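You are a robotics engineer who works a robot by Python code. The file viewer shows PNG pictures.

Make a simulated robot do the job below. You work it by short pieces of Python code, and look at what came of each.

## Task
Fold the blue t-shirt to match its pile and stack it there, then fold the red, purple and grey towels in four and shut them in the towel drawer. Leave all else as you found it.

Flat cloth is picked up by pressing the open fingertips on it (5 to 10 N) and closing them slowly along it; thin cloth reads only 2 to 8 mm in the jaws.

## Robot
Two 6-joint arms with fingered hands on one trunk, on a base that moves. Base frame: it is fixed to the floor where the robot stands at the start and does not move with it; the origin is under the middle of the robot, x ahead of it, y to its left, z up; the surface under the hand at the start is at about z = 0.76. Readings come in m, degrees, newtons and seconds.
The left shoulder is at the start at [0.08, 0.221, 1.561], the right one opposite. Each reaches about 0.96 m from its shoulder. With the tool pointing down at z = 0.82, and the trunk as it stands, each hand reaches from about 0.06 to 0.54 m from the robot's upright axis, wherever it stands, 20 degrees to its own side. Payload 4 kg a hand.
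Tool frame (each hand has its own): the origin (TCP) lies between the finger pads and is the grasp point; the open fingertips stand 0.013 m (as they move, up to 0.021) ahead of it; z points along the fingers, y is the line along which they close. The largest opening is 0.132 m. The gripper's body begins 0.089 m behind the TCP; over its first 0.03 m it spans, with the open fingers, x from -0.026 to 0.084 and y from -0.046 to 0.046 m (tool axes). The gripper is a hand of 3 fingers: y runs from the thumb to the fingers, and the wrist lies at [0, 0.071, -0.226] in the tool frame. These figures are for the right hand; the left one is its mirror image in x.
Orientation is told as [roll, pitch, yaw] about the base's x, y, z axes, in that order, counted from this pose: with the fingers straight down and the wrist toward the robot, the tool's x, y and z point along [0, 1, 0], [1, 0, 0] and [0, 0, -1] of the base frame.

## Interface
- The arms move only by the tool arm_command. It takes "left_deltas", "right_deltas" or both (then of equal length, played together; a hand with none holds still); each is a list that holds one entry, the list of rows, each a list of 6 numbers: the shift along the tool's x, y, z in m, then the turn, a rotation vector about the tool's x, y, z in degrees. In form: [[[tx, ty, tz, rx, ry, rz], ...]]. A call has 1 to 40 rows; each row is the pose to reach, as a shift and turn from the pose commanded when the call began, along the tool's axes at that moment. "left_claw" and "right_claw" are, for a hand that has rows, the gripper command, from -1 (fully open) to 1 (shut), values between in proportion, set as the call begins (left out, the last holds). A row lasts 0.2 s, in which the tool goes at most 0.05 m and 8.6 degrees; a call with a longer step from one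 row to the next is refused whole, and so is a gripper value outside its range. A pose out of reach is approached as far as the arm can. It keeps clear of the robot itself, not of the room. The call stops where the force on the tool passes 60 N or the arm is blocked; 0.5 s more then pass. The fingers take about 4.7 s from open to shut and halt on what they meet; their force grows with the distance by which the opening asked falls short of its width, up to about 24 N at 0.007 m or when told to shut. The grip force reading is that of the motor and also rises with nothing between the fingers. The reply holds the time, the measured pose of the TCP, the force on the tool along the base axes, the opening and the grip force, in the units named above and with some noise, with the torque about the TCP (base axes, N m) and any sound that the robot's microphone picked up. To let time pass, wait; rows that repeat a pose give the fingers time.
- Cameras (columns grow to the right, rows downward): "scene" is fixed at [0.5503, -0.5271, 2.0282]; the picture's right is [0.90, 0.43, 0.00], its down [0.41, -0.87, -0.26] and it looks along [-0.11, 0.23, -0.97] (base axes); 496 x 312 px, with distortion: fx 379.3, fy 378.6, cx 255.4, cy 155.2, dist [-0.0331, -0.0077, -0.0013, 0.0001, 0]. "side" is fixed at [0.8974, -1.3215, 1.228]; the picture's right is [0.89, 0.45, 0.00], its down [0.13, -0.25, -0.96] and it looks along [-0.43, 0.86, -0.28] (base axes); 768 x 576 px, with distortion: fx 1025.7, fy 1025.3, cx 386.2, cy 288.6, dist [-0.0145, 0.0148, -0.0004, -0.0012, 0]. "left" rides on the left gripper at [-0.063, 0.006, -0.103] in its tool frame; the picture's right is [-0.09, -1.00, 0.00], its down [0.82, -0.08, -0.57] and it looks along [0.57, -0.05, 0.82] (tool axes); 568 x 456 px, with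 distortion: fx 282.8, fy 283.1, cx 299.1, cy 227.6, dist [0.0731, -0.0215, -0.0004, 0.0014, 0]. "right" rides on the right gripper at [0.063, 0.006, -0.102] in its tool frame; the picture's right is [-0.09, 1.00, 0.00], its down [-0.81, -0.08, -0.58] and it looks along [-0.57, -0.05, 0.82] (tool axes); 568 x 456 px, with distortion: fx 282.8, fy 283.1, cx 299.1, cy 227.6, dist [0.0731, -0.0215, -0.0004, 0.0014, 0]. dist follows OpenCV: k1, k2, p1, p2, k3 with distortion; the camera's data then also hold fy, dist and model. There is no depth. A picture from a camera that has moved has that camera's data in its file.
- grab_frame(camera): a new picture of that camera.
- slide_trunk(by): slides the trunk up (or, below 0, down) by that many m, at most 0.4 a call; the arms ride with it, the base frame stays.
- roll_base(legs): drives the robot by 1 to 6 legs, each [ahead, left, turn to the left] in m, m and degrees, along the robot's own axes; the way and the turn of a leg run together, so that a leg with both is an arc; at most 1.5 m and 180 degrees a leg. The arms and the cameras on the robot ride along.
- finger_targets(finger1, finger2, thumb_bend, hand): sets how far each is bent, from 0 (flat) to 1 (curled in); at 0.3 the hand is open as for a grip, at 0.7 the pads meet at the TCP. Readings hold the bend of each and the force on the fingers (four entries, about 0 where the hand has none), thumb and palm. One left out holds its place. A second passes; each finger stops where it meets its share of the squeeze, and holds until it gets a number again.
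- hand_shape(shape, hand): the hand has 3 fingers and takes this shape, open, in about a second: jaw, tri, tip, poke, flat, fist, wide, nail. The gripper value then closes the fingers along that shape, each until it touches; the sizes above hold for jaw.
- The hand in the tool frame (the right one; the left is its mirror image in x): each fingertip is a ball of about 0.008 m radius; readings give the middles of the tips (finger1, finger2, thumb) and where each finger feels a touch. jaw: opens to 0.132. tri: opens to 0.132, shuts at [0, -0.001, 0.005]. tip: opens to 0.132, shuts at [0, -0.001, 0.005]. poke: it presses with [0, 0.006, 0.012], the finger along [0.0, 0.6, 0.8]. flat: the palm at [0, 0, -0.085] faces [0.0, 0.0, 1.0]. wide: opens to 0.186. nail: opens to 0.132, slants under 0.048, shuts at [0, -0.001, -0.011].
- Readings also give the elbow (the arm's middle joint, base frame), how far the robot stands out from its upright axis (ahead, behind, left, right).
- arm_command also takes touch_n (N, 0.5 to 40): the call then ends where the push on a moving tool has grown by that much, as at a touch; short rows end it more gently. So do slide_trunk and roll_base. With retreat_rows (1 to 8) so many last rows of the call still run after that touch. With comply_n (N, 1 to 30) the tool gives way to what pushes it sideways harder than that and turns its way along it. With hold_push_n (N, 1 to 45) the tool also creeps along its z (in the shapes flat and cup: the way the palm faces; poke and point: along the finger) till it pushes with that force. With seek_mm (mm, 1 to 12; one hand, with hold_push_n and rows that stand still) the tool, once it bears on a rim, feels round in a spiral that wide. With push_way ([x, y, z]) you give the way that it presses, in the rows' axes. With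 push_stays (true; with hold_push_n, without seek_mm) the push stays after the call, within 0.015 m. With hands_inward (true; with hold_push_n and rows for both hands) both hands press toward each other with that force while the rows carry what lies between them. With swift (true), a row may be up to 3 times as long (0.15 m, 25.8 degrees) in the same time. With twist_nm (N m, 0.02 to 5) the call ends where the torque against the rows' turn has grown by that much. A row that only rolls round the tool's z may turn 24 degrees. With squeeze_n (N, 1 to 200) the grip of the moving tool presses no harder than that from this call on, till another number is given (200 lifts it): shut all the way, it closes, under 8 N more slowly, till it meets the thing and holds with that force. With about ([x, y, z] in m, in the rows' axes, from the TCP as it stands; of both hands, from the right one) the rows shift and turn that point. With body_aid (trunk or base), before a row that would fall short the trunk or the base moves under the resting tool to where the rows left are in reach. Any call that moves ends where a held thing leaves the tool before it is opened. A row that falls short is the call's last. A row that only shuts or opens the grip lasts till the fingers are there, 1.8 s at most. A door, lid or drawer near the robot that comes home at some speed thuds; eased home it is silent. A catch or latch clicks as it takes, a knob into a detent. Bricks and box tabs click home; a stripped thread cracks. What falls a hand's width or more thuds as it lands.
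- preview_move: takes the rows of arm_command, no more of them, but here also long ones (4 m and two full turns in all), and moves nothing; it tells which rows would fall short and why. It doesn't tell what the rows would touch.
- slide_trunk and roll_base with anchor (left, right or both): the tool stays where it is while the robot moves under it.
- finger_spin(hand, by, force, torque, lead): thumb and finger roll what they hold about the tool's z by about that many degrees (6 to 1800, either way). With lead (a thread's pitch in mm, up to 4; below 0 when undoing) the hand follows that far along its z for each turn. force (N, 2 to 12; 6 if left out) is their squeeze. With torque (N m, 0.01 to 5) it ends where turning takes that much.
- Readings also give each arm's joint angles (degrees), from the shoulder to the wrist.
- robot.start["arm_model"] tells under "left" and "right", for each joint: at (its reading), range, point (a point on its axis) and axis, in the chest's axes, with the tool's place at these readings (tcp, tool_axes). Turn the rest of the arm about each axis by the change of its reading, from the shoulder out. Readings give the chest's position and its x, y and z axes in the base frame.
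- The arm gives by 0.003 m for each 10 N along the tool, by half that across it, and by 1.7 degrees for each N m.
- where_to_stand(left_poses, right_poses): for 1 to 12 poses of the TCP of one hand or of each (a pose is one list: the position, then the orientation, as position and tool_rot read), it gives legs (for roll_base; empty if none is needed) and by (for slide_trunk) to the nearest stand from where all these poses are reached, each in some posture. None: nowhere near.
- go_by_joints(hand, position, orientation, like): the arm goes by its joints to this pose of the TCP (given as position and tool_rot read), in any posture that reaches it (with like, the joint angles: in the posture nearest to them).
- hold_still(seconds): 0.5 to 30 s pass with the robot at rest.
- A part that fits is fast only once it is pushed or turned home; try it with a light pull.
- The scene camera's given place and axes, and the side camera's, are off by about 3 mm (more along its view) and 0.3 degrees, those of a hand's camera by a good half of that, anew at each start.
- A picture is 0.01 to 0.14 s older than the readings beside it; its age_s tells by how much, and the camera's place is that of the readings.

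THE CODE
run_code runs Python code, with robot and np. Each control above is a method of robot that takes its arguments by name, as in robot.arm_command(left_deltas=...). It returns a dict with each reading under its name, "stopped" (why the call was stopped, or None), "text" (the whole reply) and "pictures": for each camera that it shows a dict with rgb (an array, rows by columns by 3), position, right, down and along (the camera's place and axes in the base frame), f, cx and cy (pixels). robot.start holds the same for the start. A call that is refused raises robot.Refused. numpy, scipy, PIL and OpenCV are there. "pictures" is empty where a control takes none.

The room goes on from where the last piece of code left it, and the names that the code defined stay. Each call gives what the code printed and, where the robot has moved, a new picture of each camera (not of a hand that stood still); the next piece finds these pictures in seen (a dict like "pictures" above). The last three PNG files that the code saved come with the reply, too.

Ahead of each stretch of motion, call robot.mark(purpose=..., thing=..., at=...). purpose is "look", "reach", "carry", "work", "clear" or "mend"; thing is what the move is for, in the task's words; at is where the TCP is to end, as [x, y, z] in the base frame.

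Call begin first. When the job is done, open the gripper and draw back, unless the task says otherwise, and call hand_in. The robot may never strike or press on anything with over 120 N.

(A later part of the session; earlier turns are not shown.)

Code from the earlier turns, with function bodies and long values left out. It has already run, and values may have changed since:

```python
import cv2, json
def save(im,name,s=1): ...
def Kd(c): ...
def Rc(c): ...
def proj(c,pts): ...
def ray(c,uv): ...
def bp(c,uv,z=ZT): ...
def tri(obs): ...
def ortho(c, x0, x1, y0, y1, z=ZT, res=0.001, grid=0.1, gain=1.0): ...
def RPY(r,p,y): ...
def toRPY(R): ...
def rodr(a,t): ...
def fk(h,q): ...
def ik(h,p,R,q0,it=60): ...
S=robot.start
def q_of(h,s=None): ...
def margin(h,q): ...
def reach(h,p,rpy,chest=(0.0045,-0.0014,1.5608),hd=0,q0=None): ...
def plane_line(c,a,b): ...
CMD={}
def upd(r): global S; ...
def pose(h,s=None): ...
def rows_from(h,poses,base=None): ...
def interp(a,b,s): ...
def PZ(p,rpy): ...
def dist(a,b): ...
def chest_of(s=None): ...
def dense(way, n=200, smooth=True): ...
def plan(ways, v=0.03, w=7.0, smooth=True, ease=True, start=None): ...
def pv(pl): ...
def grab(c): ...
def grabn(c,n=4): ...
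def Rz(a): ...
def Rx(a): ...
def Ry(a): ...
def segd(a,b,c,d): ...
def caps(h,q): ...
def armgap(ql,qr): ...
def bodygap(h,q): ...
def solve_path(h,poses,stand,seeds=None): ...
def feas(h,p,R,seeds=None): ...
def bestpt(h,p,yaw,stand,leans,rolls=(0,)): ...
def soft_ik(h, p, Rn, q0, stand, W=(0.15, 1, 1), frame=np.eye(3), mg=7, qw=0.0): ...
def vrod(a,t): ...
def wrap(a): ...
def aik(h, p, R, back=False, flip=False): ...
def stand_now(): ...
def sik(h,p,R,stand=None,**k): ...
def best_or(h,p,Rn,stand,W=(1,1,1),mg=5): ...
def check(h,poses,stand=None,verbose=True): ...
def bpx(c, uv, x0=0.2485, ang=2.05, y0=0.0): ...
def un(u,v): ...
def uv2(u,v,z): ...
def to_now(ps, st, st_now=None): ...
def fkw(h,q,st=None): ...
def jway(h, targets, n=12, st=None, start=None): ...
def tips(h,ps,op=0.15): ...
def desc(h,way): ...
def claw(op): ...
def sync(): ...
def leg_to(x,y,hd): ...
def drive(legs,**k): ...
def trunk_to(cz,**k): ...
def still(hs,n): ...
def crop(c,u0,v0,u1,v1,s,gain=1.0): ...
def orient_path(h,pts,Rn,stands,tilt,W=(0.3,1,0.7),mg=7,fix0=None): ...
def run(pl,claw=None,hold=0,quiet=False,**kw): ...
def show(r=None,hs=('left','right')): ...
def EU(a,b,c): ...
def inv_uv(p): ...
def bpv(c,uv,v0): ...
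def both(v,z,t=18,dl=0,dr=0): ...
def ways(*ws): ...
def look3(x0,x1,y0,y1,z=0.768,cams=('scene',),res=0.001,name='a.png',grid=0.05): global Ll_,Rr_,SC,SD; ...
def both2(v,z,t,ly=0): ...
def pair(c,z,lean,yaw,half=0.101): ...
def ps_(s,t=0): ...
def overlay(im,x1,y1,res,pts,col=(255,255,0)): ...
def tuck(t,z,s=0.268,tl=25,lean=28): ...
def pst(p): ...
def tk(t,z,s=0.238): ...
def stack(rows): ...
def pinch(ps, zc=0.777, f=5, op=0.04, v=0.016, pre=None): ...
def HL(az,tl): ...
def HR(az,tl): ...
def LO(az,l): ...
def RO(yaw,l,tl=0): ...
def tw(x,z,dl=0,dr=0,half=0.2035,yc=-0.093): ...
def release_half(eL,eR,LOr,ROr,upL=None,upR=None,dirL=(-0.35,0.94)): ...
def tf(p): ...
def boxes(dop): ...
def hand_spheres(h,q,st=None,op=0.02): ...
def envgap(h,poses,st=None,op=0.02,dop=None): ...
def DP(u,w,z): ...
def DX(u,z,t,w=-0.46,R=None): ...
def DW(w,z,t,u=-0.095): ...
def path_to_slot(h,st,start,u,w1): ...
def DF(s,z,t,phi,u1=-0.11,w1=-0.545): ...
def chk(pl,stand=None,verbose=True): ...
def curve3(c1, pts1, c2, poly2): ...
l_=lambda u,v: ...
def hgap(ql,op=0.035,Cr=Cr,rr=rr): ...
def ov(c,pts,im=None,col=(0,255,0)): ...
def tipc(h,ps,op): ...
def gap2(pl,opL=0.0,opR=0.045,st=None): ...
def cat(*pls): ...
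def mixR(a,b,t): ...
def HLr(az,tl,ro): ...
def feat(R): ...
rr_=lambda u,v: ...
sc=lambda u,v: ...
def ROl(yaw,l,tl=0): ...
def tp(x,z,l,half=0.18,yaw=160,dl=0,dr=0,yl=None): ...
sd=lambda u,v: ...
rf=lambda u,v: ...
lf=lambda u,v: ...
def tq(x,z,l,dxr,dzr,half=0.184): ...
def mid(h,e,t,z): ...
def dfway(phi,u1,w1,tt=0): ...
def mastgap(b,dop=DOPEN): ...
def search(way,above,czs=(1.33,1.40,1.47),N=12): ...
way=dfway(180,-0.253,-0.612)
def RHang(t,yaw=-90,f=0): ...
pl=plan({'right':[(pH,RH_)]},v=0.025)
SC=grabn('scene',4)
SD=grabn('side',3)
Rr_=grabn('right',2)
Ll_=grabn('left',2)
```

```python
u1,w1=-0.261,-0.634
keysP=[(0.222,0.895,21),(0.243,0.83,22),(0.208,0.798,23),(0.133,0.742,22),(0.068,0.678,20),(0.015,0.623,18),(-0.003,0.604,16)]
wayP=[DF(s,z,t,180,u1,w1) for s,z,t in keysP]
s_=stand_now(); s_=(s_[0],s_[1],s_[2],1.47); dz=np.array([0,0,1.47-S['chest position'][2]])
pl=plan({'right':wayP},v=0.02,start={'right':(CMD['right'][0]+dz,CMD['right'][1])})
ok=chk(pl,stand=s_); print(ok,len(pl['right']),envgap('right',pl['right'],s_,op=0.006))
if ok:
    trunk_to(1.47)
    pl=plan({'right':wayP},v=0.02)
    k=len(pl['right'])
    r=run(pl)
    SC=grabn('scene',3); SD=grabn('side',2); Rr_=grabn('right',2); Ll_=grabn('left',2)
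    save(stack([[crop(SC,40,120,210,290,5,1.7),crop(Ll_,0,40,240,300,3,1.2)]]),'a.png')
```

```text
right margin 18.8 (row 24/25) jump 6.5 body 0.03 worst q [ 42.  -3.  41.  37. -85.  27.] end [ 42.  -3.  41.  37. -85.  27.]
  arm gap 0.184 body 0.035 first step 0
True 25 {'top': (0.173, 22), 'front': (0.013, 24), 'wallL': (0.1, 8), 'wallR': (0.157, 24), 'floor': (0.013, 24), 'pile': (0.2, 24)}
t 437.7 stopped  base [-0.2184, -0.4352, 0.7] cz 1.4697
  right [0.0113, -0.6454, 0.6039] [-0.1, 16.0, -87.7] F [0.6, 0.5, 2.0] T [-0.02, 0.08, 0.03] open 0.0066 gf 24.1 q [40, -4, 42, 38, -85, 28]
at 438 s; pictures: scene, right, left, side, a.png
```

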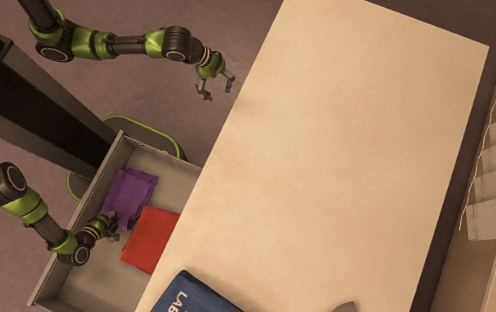

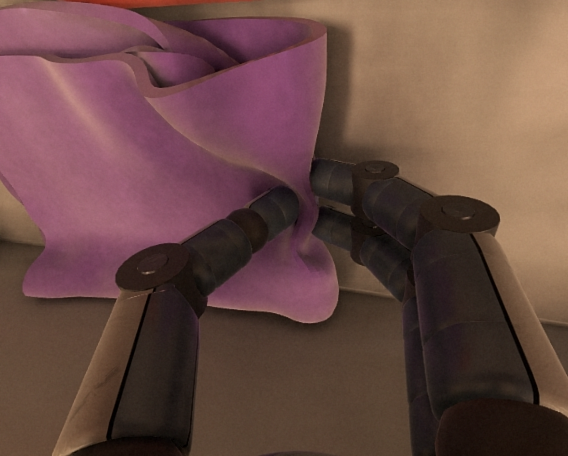

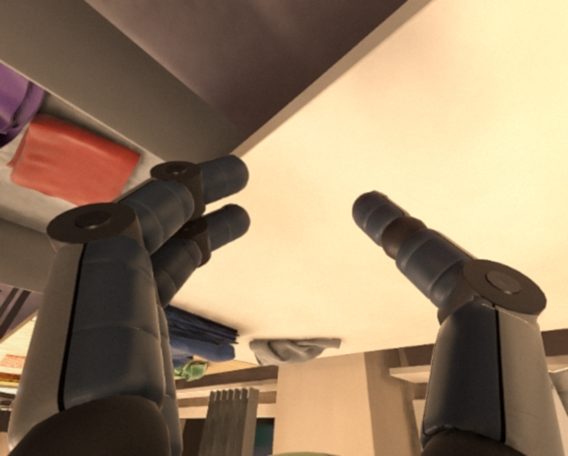

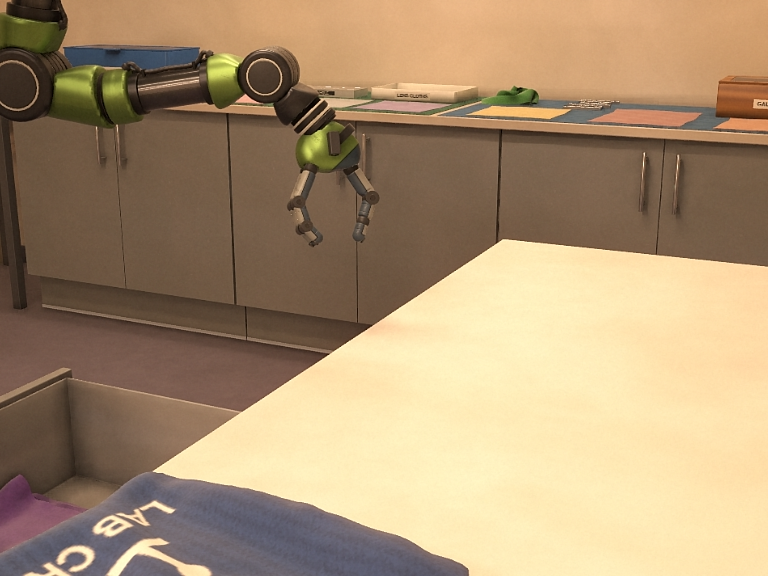

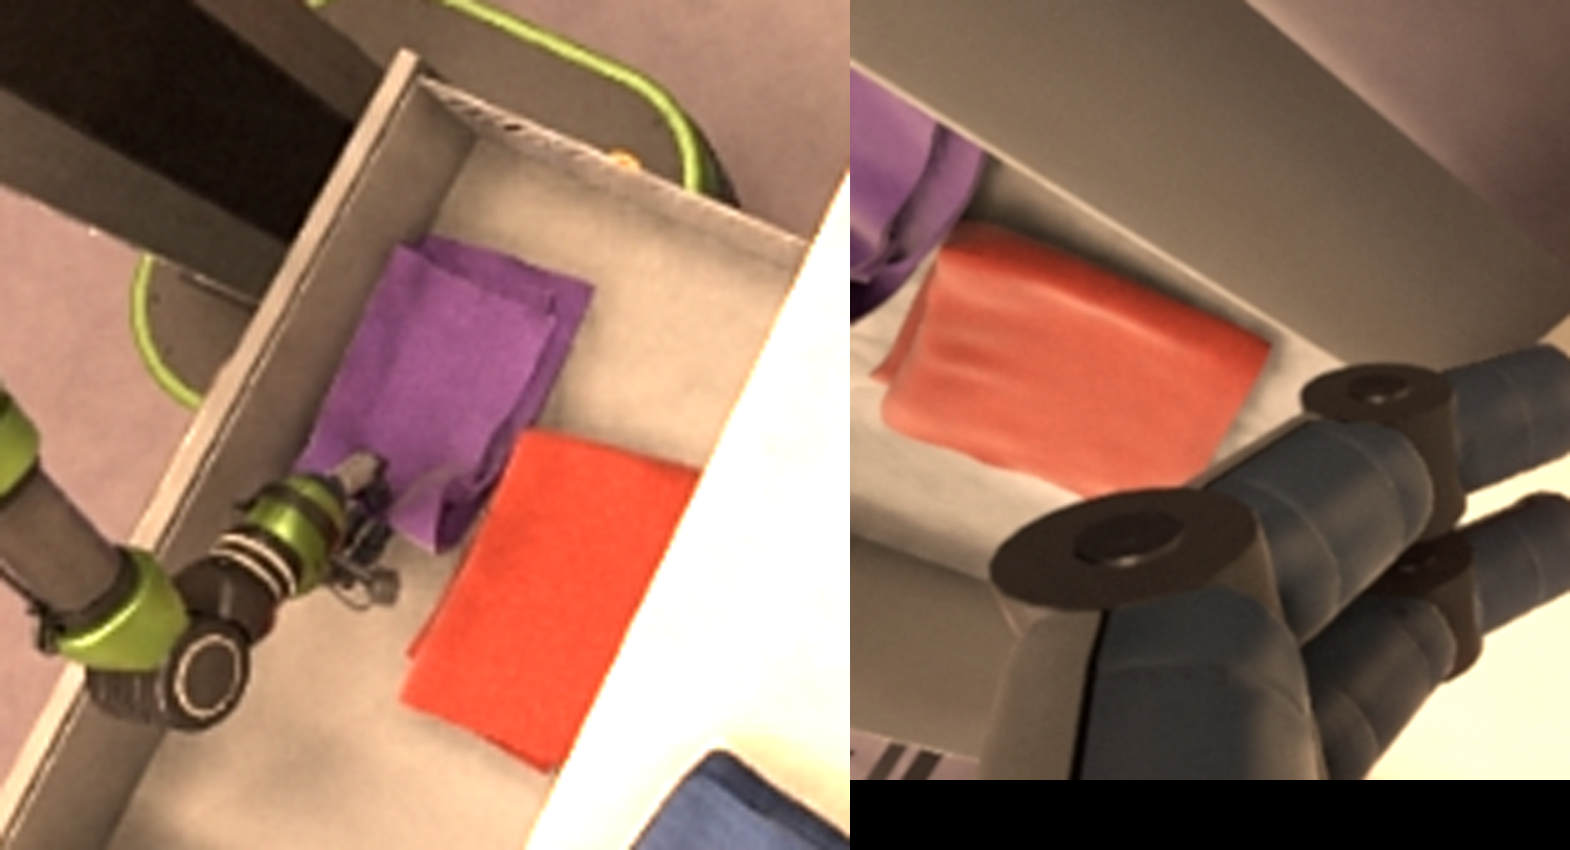

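```python
for a,b in (((20,475),(120,168.6)),):
    x,e=tri([(SD,a),(SC,b)]); print(tf(x).round(3),np.round(e,4))
print(tf(tri([(Rr_,(25,293)),(SC,(120,168.6))])[0]).round(3))
save(stack([[ortho(SC,-0.1,0.15,-0.75,-0.33,z=0.59,res=0.0005,grid=0.05,gain=1.7),crop(SD,0,440,130,570,4,1.8)]]),'a.png')
```

```text
[-0.322 -0.447  0.627] [0.0044 0.0044]
[-0.324 -0.446  0.623]
at 438 s; pictures: a.png
```

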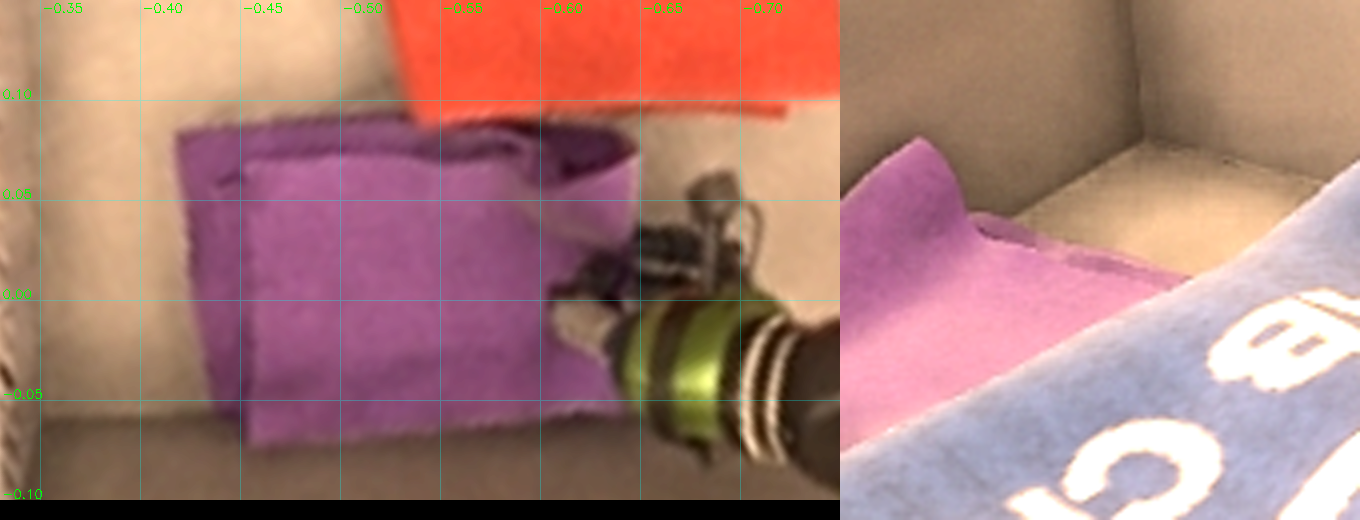

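```python
relk=[(-0.003,0.605,16),(-0.006,0.607,16),(-0.012,0.612,16),(-0.020,0.620,16),(-0.028,0.632,15),(-0.033,0.650,14),(-0.034,0.675,13)]
rel={'right':[DF(s,z,t,180,u1+0.002*i/2,w1) for i,(s,z,t) in enumerate(relk)]}
# on to a pose from which the hand camera sees the towel, then up beside the body for the drive
v1=DF(-0.01,0.76,8,180,u1+0.03,w1)
pl=cat(rel,plan({'right':[v1]},v=0.03,start={'right':rel['right'][-1]}))
print(chk(pl),envgap('right',pl['right'],op=0.036))
robot.mark(purpose='clear',thing='purple towel',at=v1[0].tolist())
run(pl,claw={'right':claw(0.036)})
SC=grabn('scene',3); SD=grabn('side',2); Rr_=grabn('right',2)
save(stack([[ortho(SC,-0.1,0.25,-0.8,-0.33,z=0.59,res=0.0006,grid=0.05,gain=1.7),crop(Rr_,0,0,568,456,1.2,1.9)]]),'a.png')
```

```text
right margin 14.6 (row 11/12) jump 9.1 body 0.03 worst q [  30.  -22.   95.   40. -100.   56.] end [  30.  -22.   95.   40. -100.   56.]
  arm gap 0.230 body 0.024 first step 0
True {'top': (0.165, 8), 'front': (0.014, 0), 'wallL': (0.236, 0), 'wallR': (0.147, 3), 'floor': (0.01, 0), 'pile': (0.174, 11)}
t 440.9 stopped  base [-0.2184, -0.4352, 0.7] cz 1.4696
  right [0.0408, -0.6514, 0.7597] [0.2, 8.3, -87.7] F [-0.2, -1.0, 0.3] T [0.15, -0.06, -0.01] open 0.0367 gf 0.0 q [31, -23, 96, 40, -101, 55]
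at 441 s; pictures: scene, right, side, a.png
```

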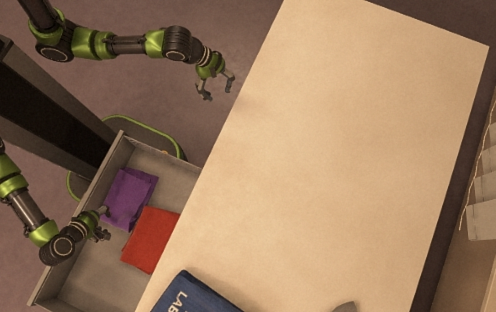

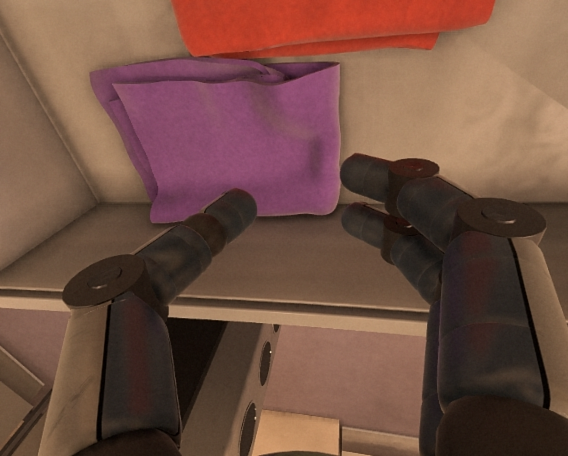

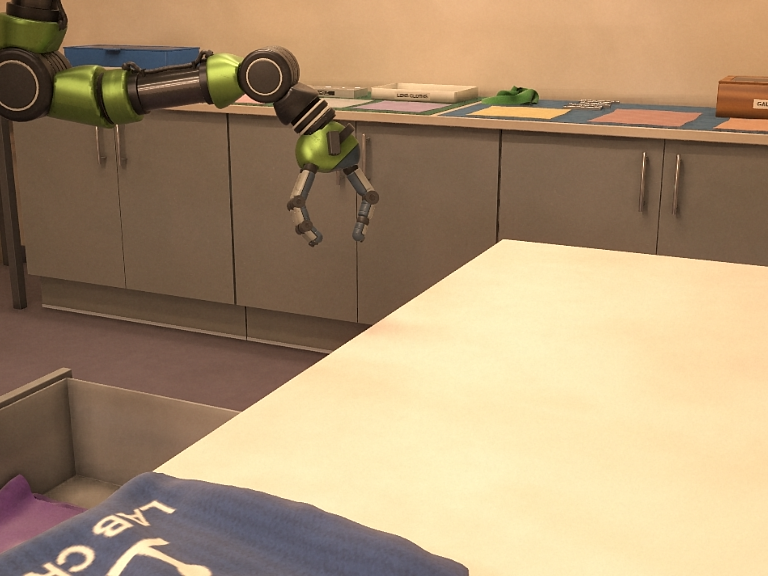

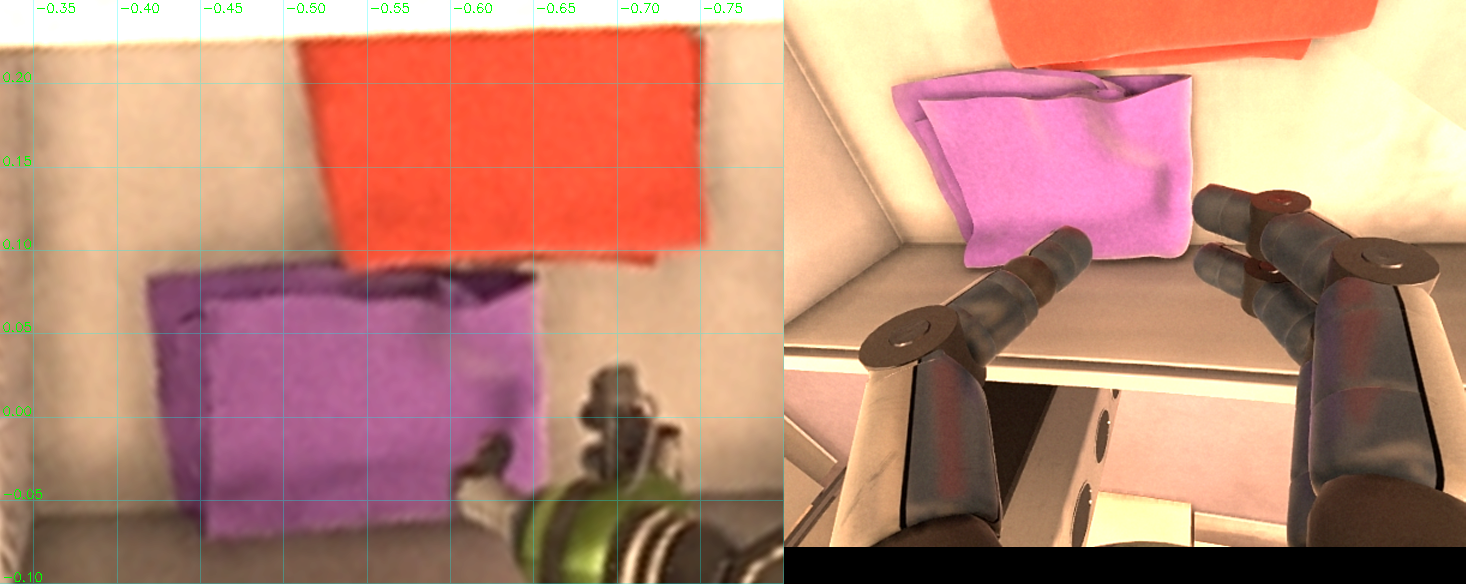

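```python
for b in ((0.20,-0.17,0),(0.235,-0.175,0)):
  for cz in (1.40,1.47):
    s_=(b[0],b[1],b[2],cz); print(b,cz,round(mastgap(b),3),[(yaw,l,int(sik('right',[0.755,-0.755,0.776],Rz(-35)@Ry(-l)@RPY(0,0,yaw+35),s_)[1][0])) for yaw in (-90,-35,20,60,100,130) for l in (0,12)])
sG=(0.225,-0.172,0.3,1.4697)
vG=(np.array([0.69,-0.60,0.985]),HR(-25,22)); print(sik('right',*vG,sG))
vN=to_now(vG,sG); print(vN[0],toRPY(vN[1]))
jw=jway('right',[(np.array([0.12,-0.70,0.90]),Ry(-30)@RPY(0,0,-40)),vN],n=12); desc('right',jw[::2])
pl=plan({'right':jw},v=0.035,w=8.3); print(len(pl['right']),chk(pl),envgap('right',pl['right'],op=0.04))
```

```text
(0.2, -0.17, 0) 1.4 0.058 [(-90, 0, -22), (-90, 12, -2), (-35, 0, -28), (-35, 12, -14), (20, 0, -20), (20, 12, 4), (60, 0, -1), (60, 12, 26), (100, 0, 27), (100, 12, 39), (130, 0, 12), (130, 12, 16)]
(0.2, -0.17, 0) 1.47 0.058 [(-90, 0, -33), (-90, 12, -21), (-35, 0, -39), (-35, 12, -26), (20, 0, -32), (20, 12, -20), (60, 0, -21), (60, 12, -12), (100, 0, -11), (100, 12, 16), (130, 0, 9), (130, 12, 23)]
(0.235, -0.175, 0) 1.4 0.052 [(-90, 0, -14), (-90, 12, 18), (-35, 0, -20), (-35, 12, 9), (20, 0, -12), (20, 12, 21), (60, 0, 22), (60, 12, 38), (100, 0, 39), (100, 12, 48), (130, 0, 9), (130, 12, 12)]
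(0.235, -0.175, 0) 1.47 0.052 [(-90, 0, -26), (-90, 12, -14), (-35, 0, -32), (-35, 12, -19), (20, 0, -24), (20, 12, -13), (60, 0, -14), (60, 12, 15), (100, 0, 17), (100, 12, 29), (130, 0, 14), (130, 12, 20)]
(array([[ 18.0217,  -1.4995, 114.4927, -42.6022, -95.3042, -85.7113]]), array([19.6958]))
[ 0.2525 -0.8557  0.9849] [-22.    0.   65.4]
   [ 0.061 -0.663  0.797] [  8.   4. -79.] tipz 0.779
   [ 0.102 -0.688  0.869] [ 19. -11. -61.] tipz 0.843
   [ 0.121 -0.7    0.9  ] [ 20. -23. -42.] tipz 0.859
   [ 0.143 -0.719  0.907] [ 11. -33. -16.] tipz 0.856
   [ 0.184 -0.758  0.926] [ -9. -34.  21.] tipz 0.874
   [ 0.231 -0.818  0.959] [-23. -15.  53.] tipz 0.928
right margin 5.2 (row 6/22) jump 7.8 body 0.01 worst q [  28.  -26.  123.   24. -110.   17.] end [ 18.  -1. 114. -43. -95. -86.]
  arm gap 0.225 body 0.009 first step 3
22 False {'top': (0.175, 3), 'front': (0.094, 0), 'wallL': (0.258, 0), 'wallR': (0.262, 18), 'floor': (0.18, 0), 'pile': (0.107, 16)}
at 441 s; pictures: none, as the robot has not moved
```

```python
best=None
for via in ([0.16,-0.68,0.90],[0.19,-0.68,0.92],[0.21,-0.70,0.93]):
  for l,yw in ((30,-40),(35,-25),(25,-55)):
    jw=jway('right',[(np.array(via),Ry(-l)@RPY(0,0,yw)),vN],n=12)
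    pl=plan({'right':jw},v=0.035,w=8.3); m,j,q=check('right',pl['right'],None,False); bg=min(bodygap('right',x) for x in q); eg=envgap('right',pl['right'],op=0.04)
    print(via,l,yw,len(pl['right']),round(m),round(bg,3),{k:v[0] for k,v in eg.items() if k in('top','front','pile')})
    sc_=min(m/10,bg/0.024,eg['pile'][0]/0.06)
    if best is None or sc_>best[0]: best=(sc_,pl)
pl=best[1]; print(best[0],chk(pl))
```

```text
[0.16, -0.68, 0.9] 30 -40 22 7 0.025 {'top': 0.152, 'front': 0.098, 'pile': 0.094}
[0.16, -0.68, 0.9] 35 -25 22 11 0.025 {'top': 0.148, 'front': 0.095, 'pile': 0.098}
[0.16, -0.68, 0.9] 25 -55 23 6 0.026 {'top': 0.154, 'front': 0.098, 'pile': 0.09}
[0.19, -0.68, 0.92] 30 -40 23 4 0.027 {'top': 0.146, 'front': 0.099, 'pile': 0.095}
[0.19, -0.68, 0.92] 35 -25 23 7 0.026 {'top': 0.144, 'front': 0.095, 'pile': 0.1}
[0.19, -0.68, 0.92] 25 -55 24 3 0.028 {'top': 0.146, 'front': 0.099, 'pile': 0.089}
[0.21, -0.7, 0.93] 30 -40 23 0 0.028 {'top': 0.139, 'front': 0.099, 'pile': 0.093}
[0.21, -0.7, 0.93] 35 -25 22 4 0.027 {'top': 0.138, 'front': 0.098, 'pile': 0.098}
[0.21, -0.7, 0.93] 25 -55 25 0 0.029 {'top': 0.138, 'front': 0.098, 'pile': 0.089}
right margin 10.8 (row 8/22) jump 8.1 body 0.02 worst q [  16.  -24.  121.   17. -104.   11.] end [ 18.  -1. 114. -43. -95. -86.]
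  arm gap 0.232 body 0.025 first step 2
1.0240380859218365 True
at 441 s; pictures: none, as the robot has not moved
```

```python
robot.mark(purpose='reach',thing='grey towel',at=[0.75,-0.755,0.78])
run(pl,claw={'right':claw(0.045)},quiet=True)
b=S['robot x, y, heading']; d=Rz(-b[2])@np.array([0.225-b[0],-0.172-b[1],0])
r=drive([[0.065,0.255,0],[float(d[0]-0.065),float(d[1]-0.255),0]]); show()
Rr_=grabn('right',4); SC=grabn('scene',2); Ll_=grabn('left',2)
save(crop(Rr_,0,0,568,330,2.5,1.6),'a.png')
```

```text
!! off target right (np.float64(0.3117688640011722), np.float64(138.68694525192282))
  * right hand out of reach, approached as far as the arm can row 4 (row 4: the arm would meet the robot's body; short by 0.025 m and 8.0 degrees)
t 446.7 stopped  base [0.2237, -0.1641, 0.9] cz 1.4696
  left [0.6605, 0.1475, 0.9025] [20.1, -0.3, -134.8] F [1.0, -0.4, 0.8] T [0.05, 0.18, -0.01] open 0.0449 gf 0.0 q [20, -18, 116, -2, -55, -148]
  right [0.5333, -0.3977, 0.8028] [10.9, -1.4, -71.7] F [-0.3, -0.2, 0.5] T [0.01, -0.04, -0.01] open 0.0452 gf 0.0 q [25, -24, 106, 35, -102, 45]
at 447 s; pictures: scene, right, left, side, a.png
```

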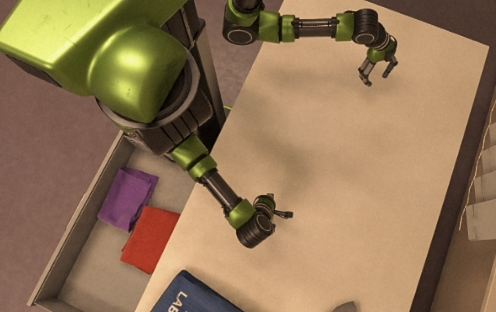

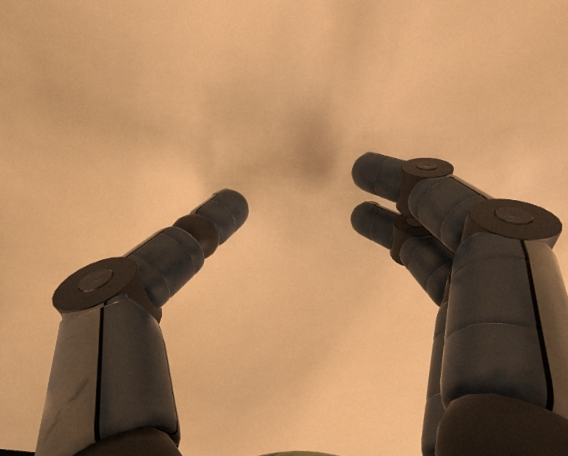

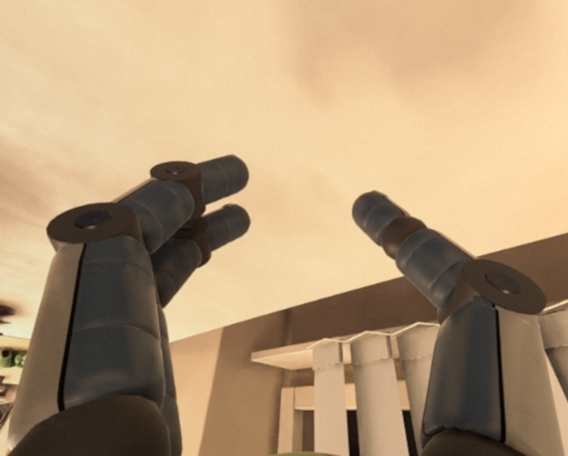

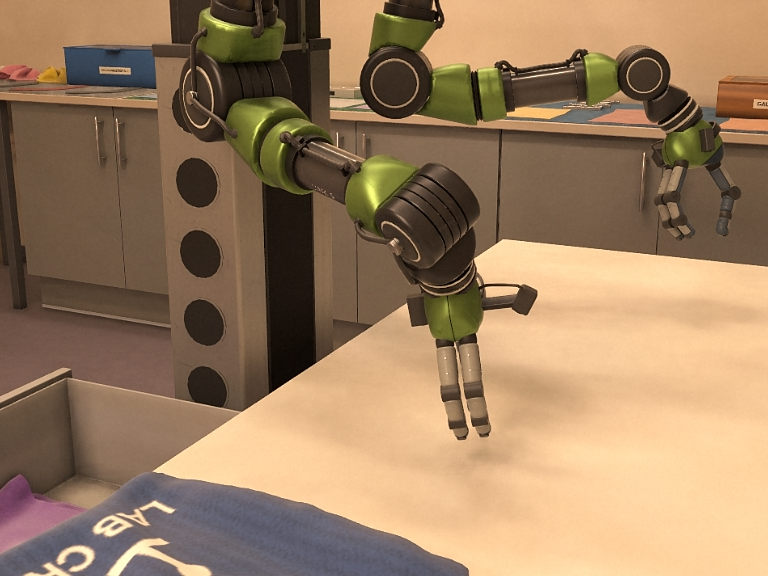

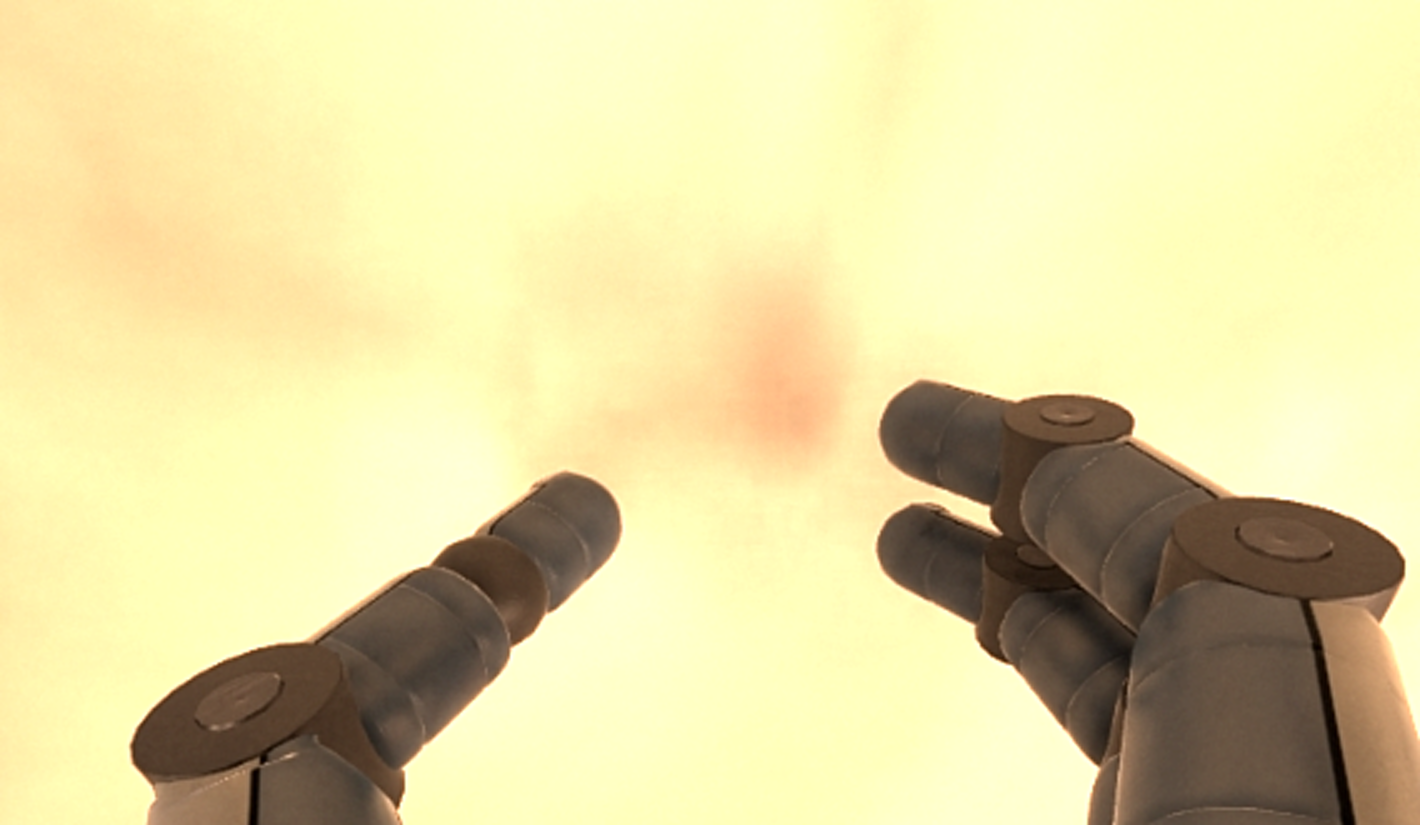

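```python
_run0=run
class Short(Exception): pass
def run(pl,claw=None,hold=0,quiet=False,soft=False,**kw):
    r=_run0(pl,claw=claw,hold=hold,quiet=quiet,**kw)
    bad=[h for h in pl if dist(pose(h),pl[h][-1])[0]>0.012 or dist(pose(h),pl[h][-1])[1]>4]
    if (r['stopped'] or bad) and not soft and not any(k in kw for k in ('hold_push_n','comply_n','touch_n')):
        show(r); raise Short(str(r['stopped'])+str(bad))
    return r
def prev(pl):
    r=robot.preview_move(**{h+'_deltas':[rows_from(h,pl[h][:40])] for h in pl}); t=r['text'] if isinstance(r,dict) else str(r); print('preview:',t[:300]); return r
vG=(np.array([0.69,-0.60,0.985]),HR(-25,22))
jw=jway('right',[(np.array([0.66,-0.42,0.90]),Ry(-35)@RPY(0,0,-30)),vG],n=12); desc('right',jw[::3])
pl=plan({'right':jw},v=0.035,w=8.3); print(len(pl['right']),chk(pl),envgap('right',pl['right'],op=0.045)); r=prev(pl)
```

```text
[ 0.567 -0.403  0.828] [ 15.  -7. -63.] tipz 0.806
   [ 0.654 -0.417  0.896] [ 20. -28. -38.] tipz 0.85
   [ 0.703 -0.455  0.928] [  3. -41.  -1.] tipz 0.869
   [ 0.718 -0.522  0.957] [-24. -27.  46.] tipz 0.913
right margin 9.9 (row 6/20) jump 7.9 body 0.03 worst q [  16.  -15.  115.   16. -105.    9.] end [ 20.  -2. 115. -42. -94. -87.]
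  arm gap 0.242 body 0.031 first step 2
20 True {'top': (0.038, 0), 'front': (0.419, 0), 'wallL': (0.089, 0), 'wallR': (0.418, 19), 'floor': (0.223, 0), 'pile': (0.116, 17)}
preview: every row is in reach
right fingertips at the last pose, as now bent (base frame): [[0.693, -0.569, 0.977], [0.713, -0.578, 0.986], [0.677, -0.629, 0.982]]
at 447 s; pictures: scene, side
```

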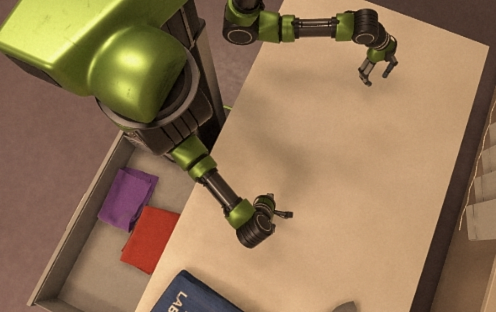

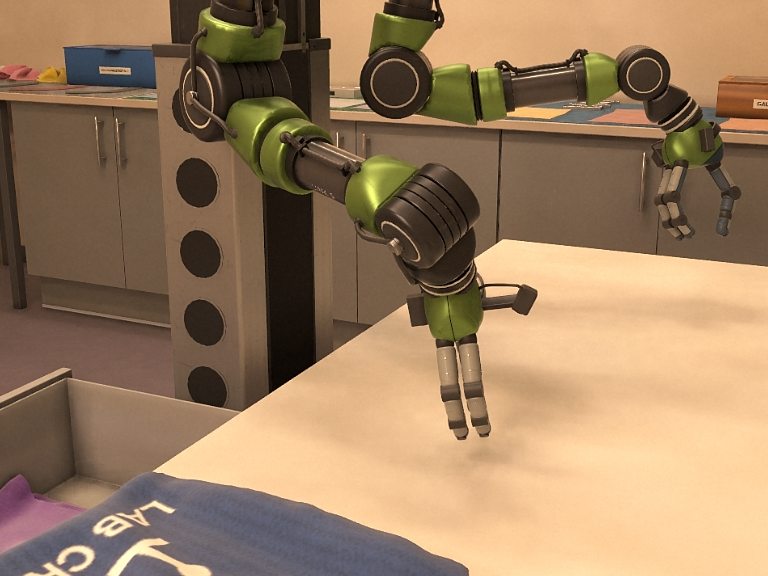

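```python
robot.mark(purpose='reach',thing='grey towel',at=[0.75,-0.755,0.78])
run(pl)
Rr_=grabn('right',4)
save(crop(Rr_,0,0,568,330,2.5,1.5),'a.png'); save(ortho(Rr_,0.65,1.06,-0.95,-0.45,z=0.775,res=0.0005,grid=0.05,gain=1.6),'b.png')
```

```text
t 451.8 stopped  base [0.2237, -0.1641, 0.9] cz 1.4696
  right [0.6894, -0.6007, 0.9855] [-22.1, 0.0, 65.0] F [-0.2, 0.3, -0.2] T [-0.06, -0.03, -0.02] open 0.0452 gf 0.1 q [20, -3, 116, -42, -94, -87]
at 452 s; pictures: scene, right, side, a.png, b.png
```

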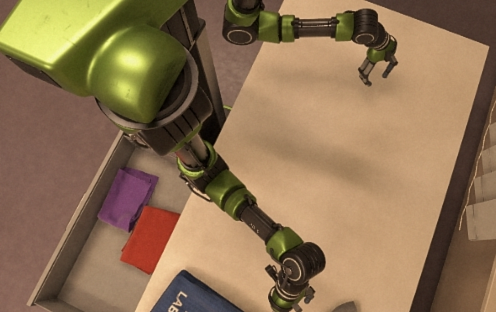

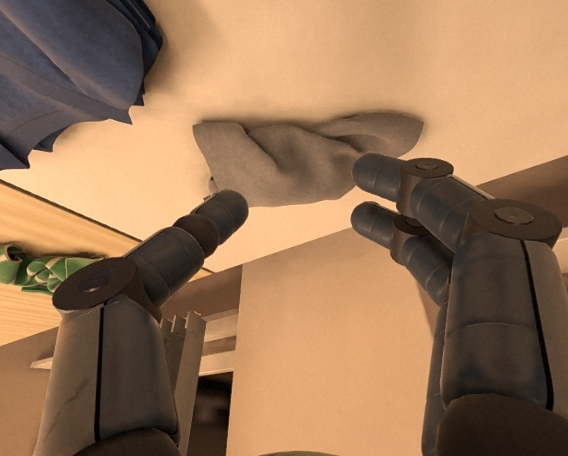

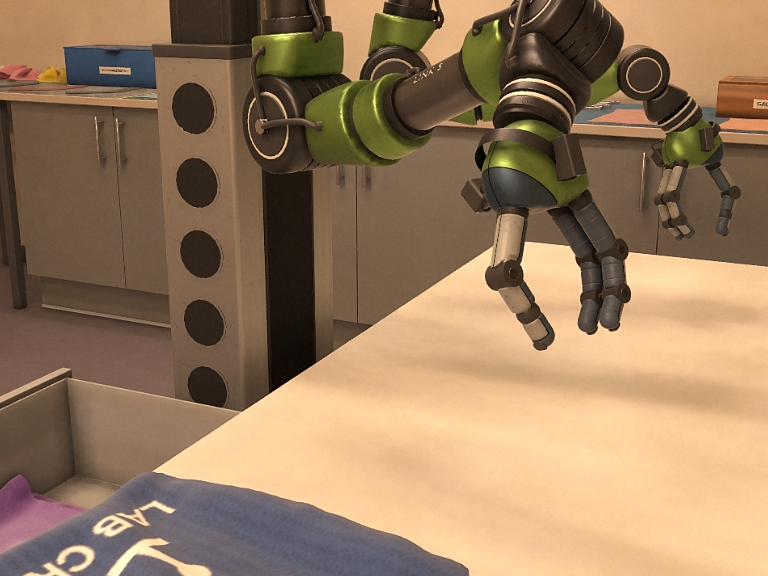

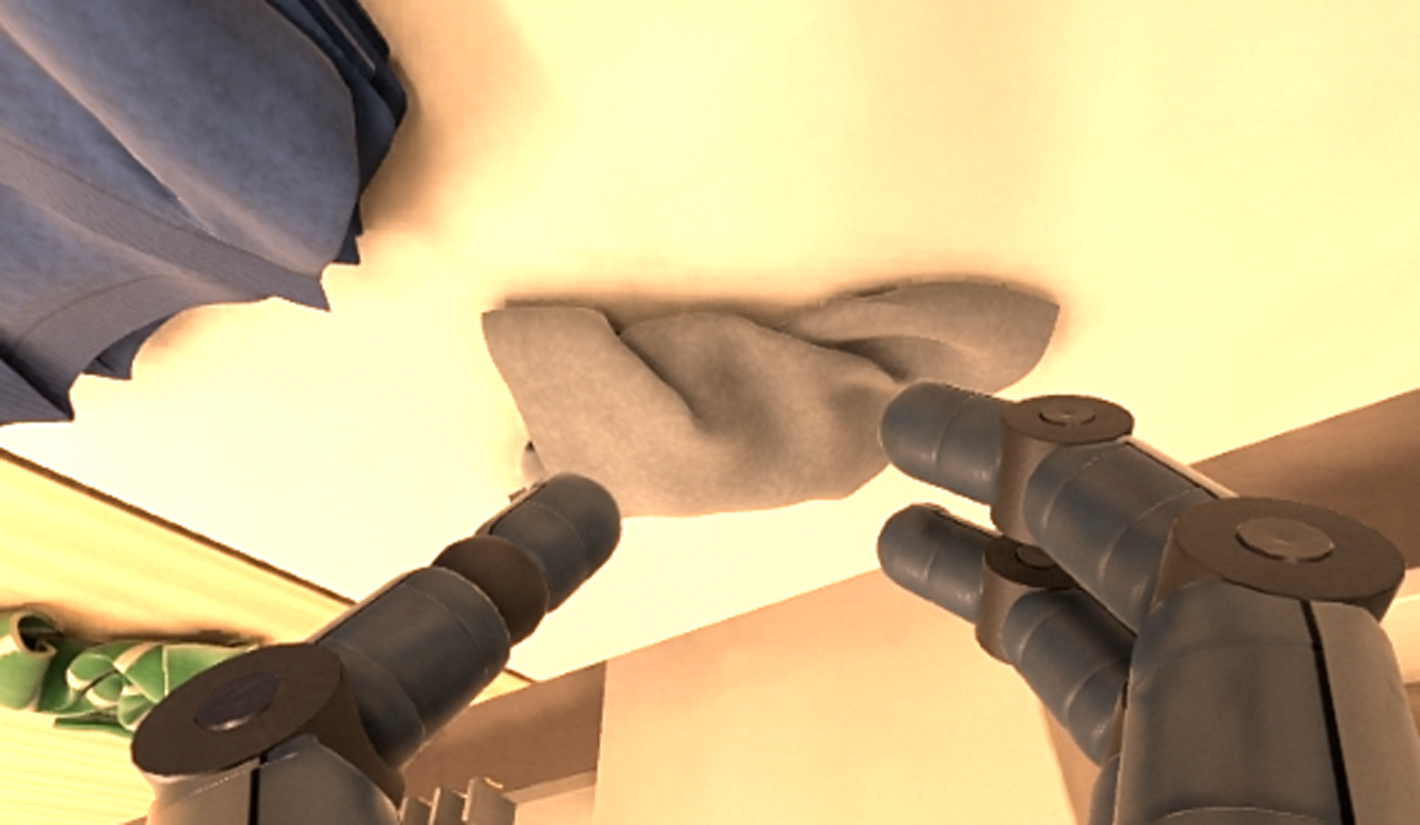

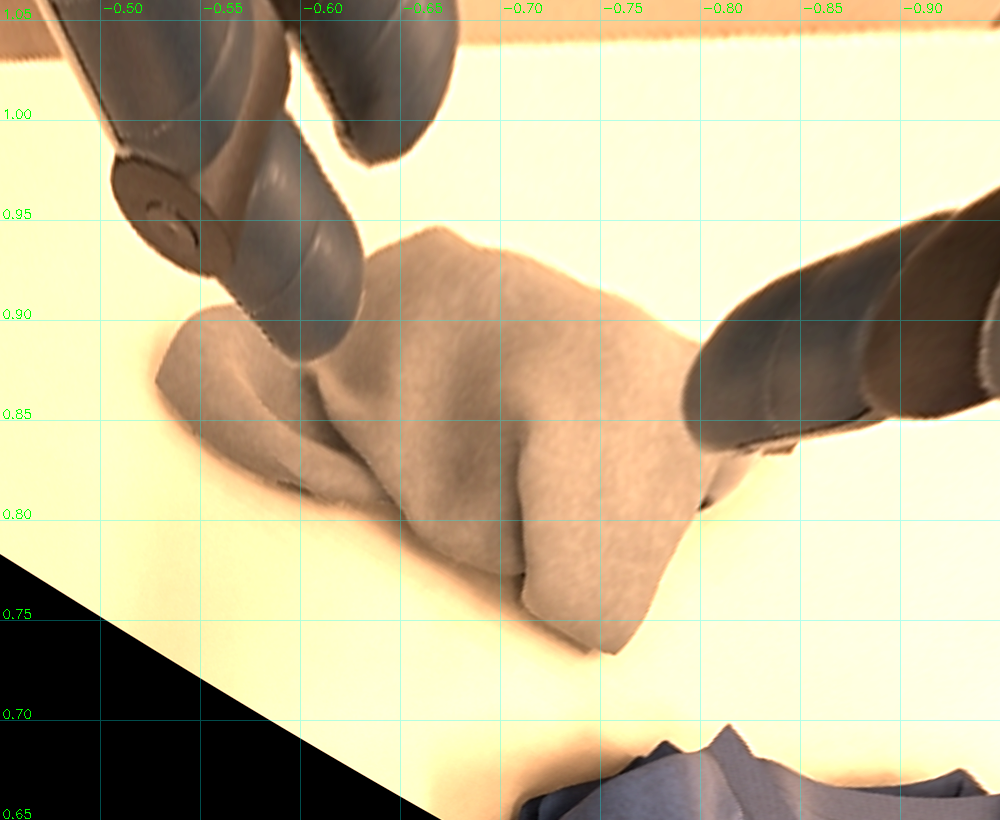

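```python
Rr_=grabn('right',8); G1=Rr_
im=Rr_['rgb'][95:225,175:440].astype(float); im=np.clip((im-40)*1.7,0,255).astype(np.uint8)
save(cv2.resize(im,None,fx=6,fy=6,interpolation=cv2.INTER_LANCZOS4),'a.png')
print(Rr_['position'])
```

```text
[ 0.6038 -0.5536  1.0563]
at 452 s; pictures: a.png
```

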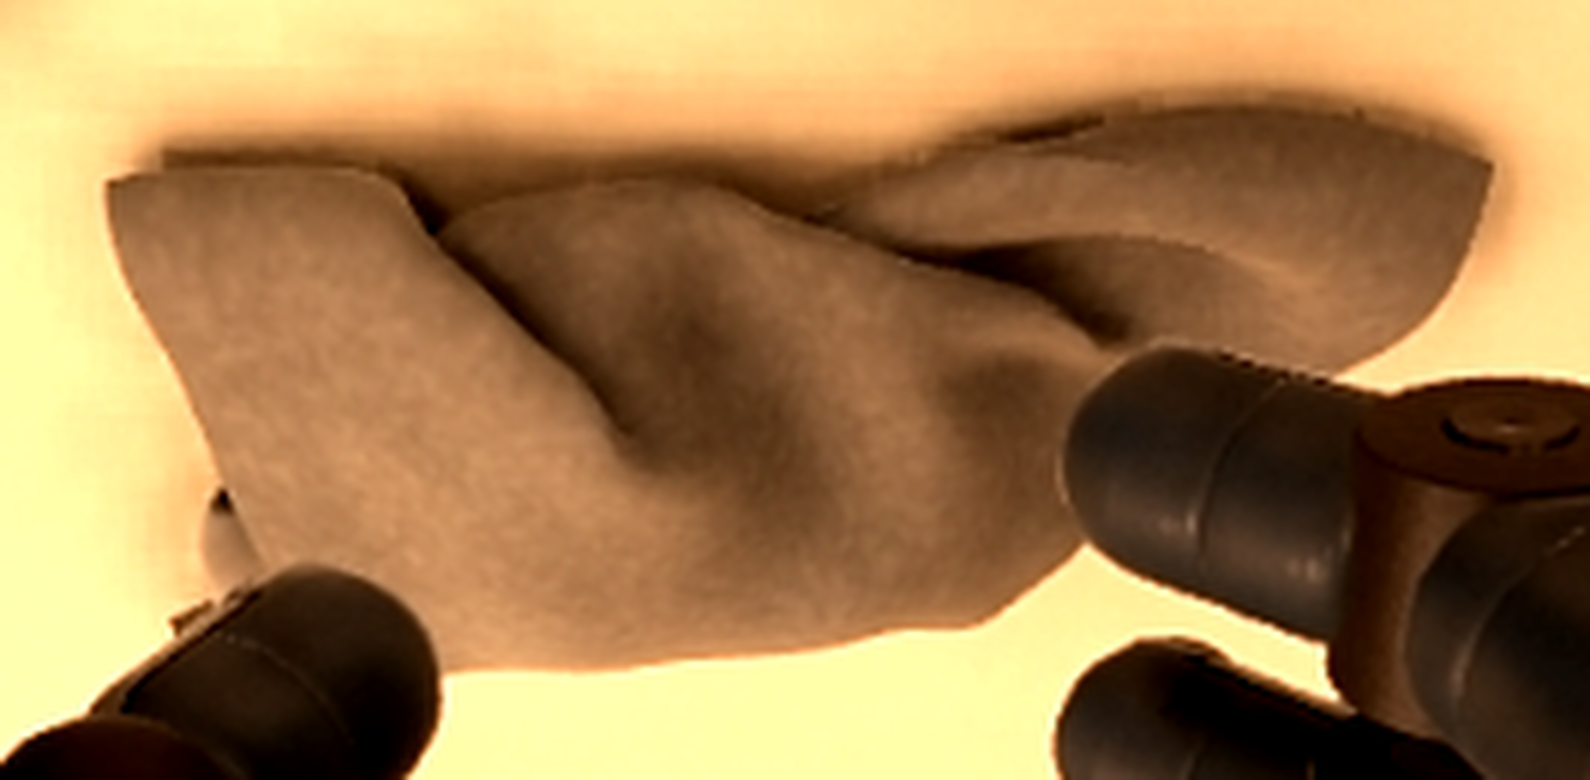

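```python
v2=(np.array([0.765,-0.775,0.875]),HR(15,22))
pl=plan({'right':[(np.array([0.735,-0.69,0.945]),mixR(CMD['right'][1],v2[1],0.5)),v2]},v=0.028)
print(chk(pl),envgap('right',pl['right'],op=0.045)); prev(pl)
if chk(pl,verbose=False):
    run(pl)
    Rr_=grabn('right',6); G2=Rr_
    im=np.clip((Rr_['rgb'][0:330].astype(float)-25)*1.6,0,255).astype(np.uint8); save(im,'a.png',2.7)
```

```text
right margin 23.6 (row 0/10) jump 6.6 body 0.15 worst q [ 22.  -2. 114. -41. -91. -89.] end [  45.   18.   71.   -7.  -45. -138.]
  arm gap 0.305 body 0.148 first step 3
True {'top': (0.098, 9), 'front': (0.492, 0), 'wallL': (0.327, 0), 'wallR': (0.231, 9), 'floor': (0.292, 9), 'pile': (0.044, 9)}
preview: every row is in reach
right fingertips at the last pose, as now bent (base frame): [[0.747, -0.748, 0.867], [0.769, -0.742, 0.876], [0.774, -0.805, 0.872]]
t 455.1 stopped  base [0.2237, -0.1641, 0.9] cz 1.4696
  right [0.7639, -0.7754, 0.8755] [-22.2, 0.2, 104.8] F [0.2, 0.4, 0.1] T [-0.05, 0.03, -0.04] open 0.0452 gf 0.0 q [45, 17, 73, -6, -45, -138]
at 455 s; pictures: scene, right, side, a.png
```

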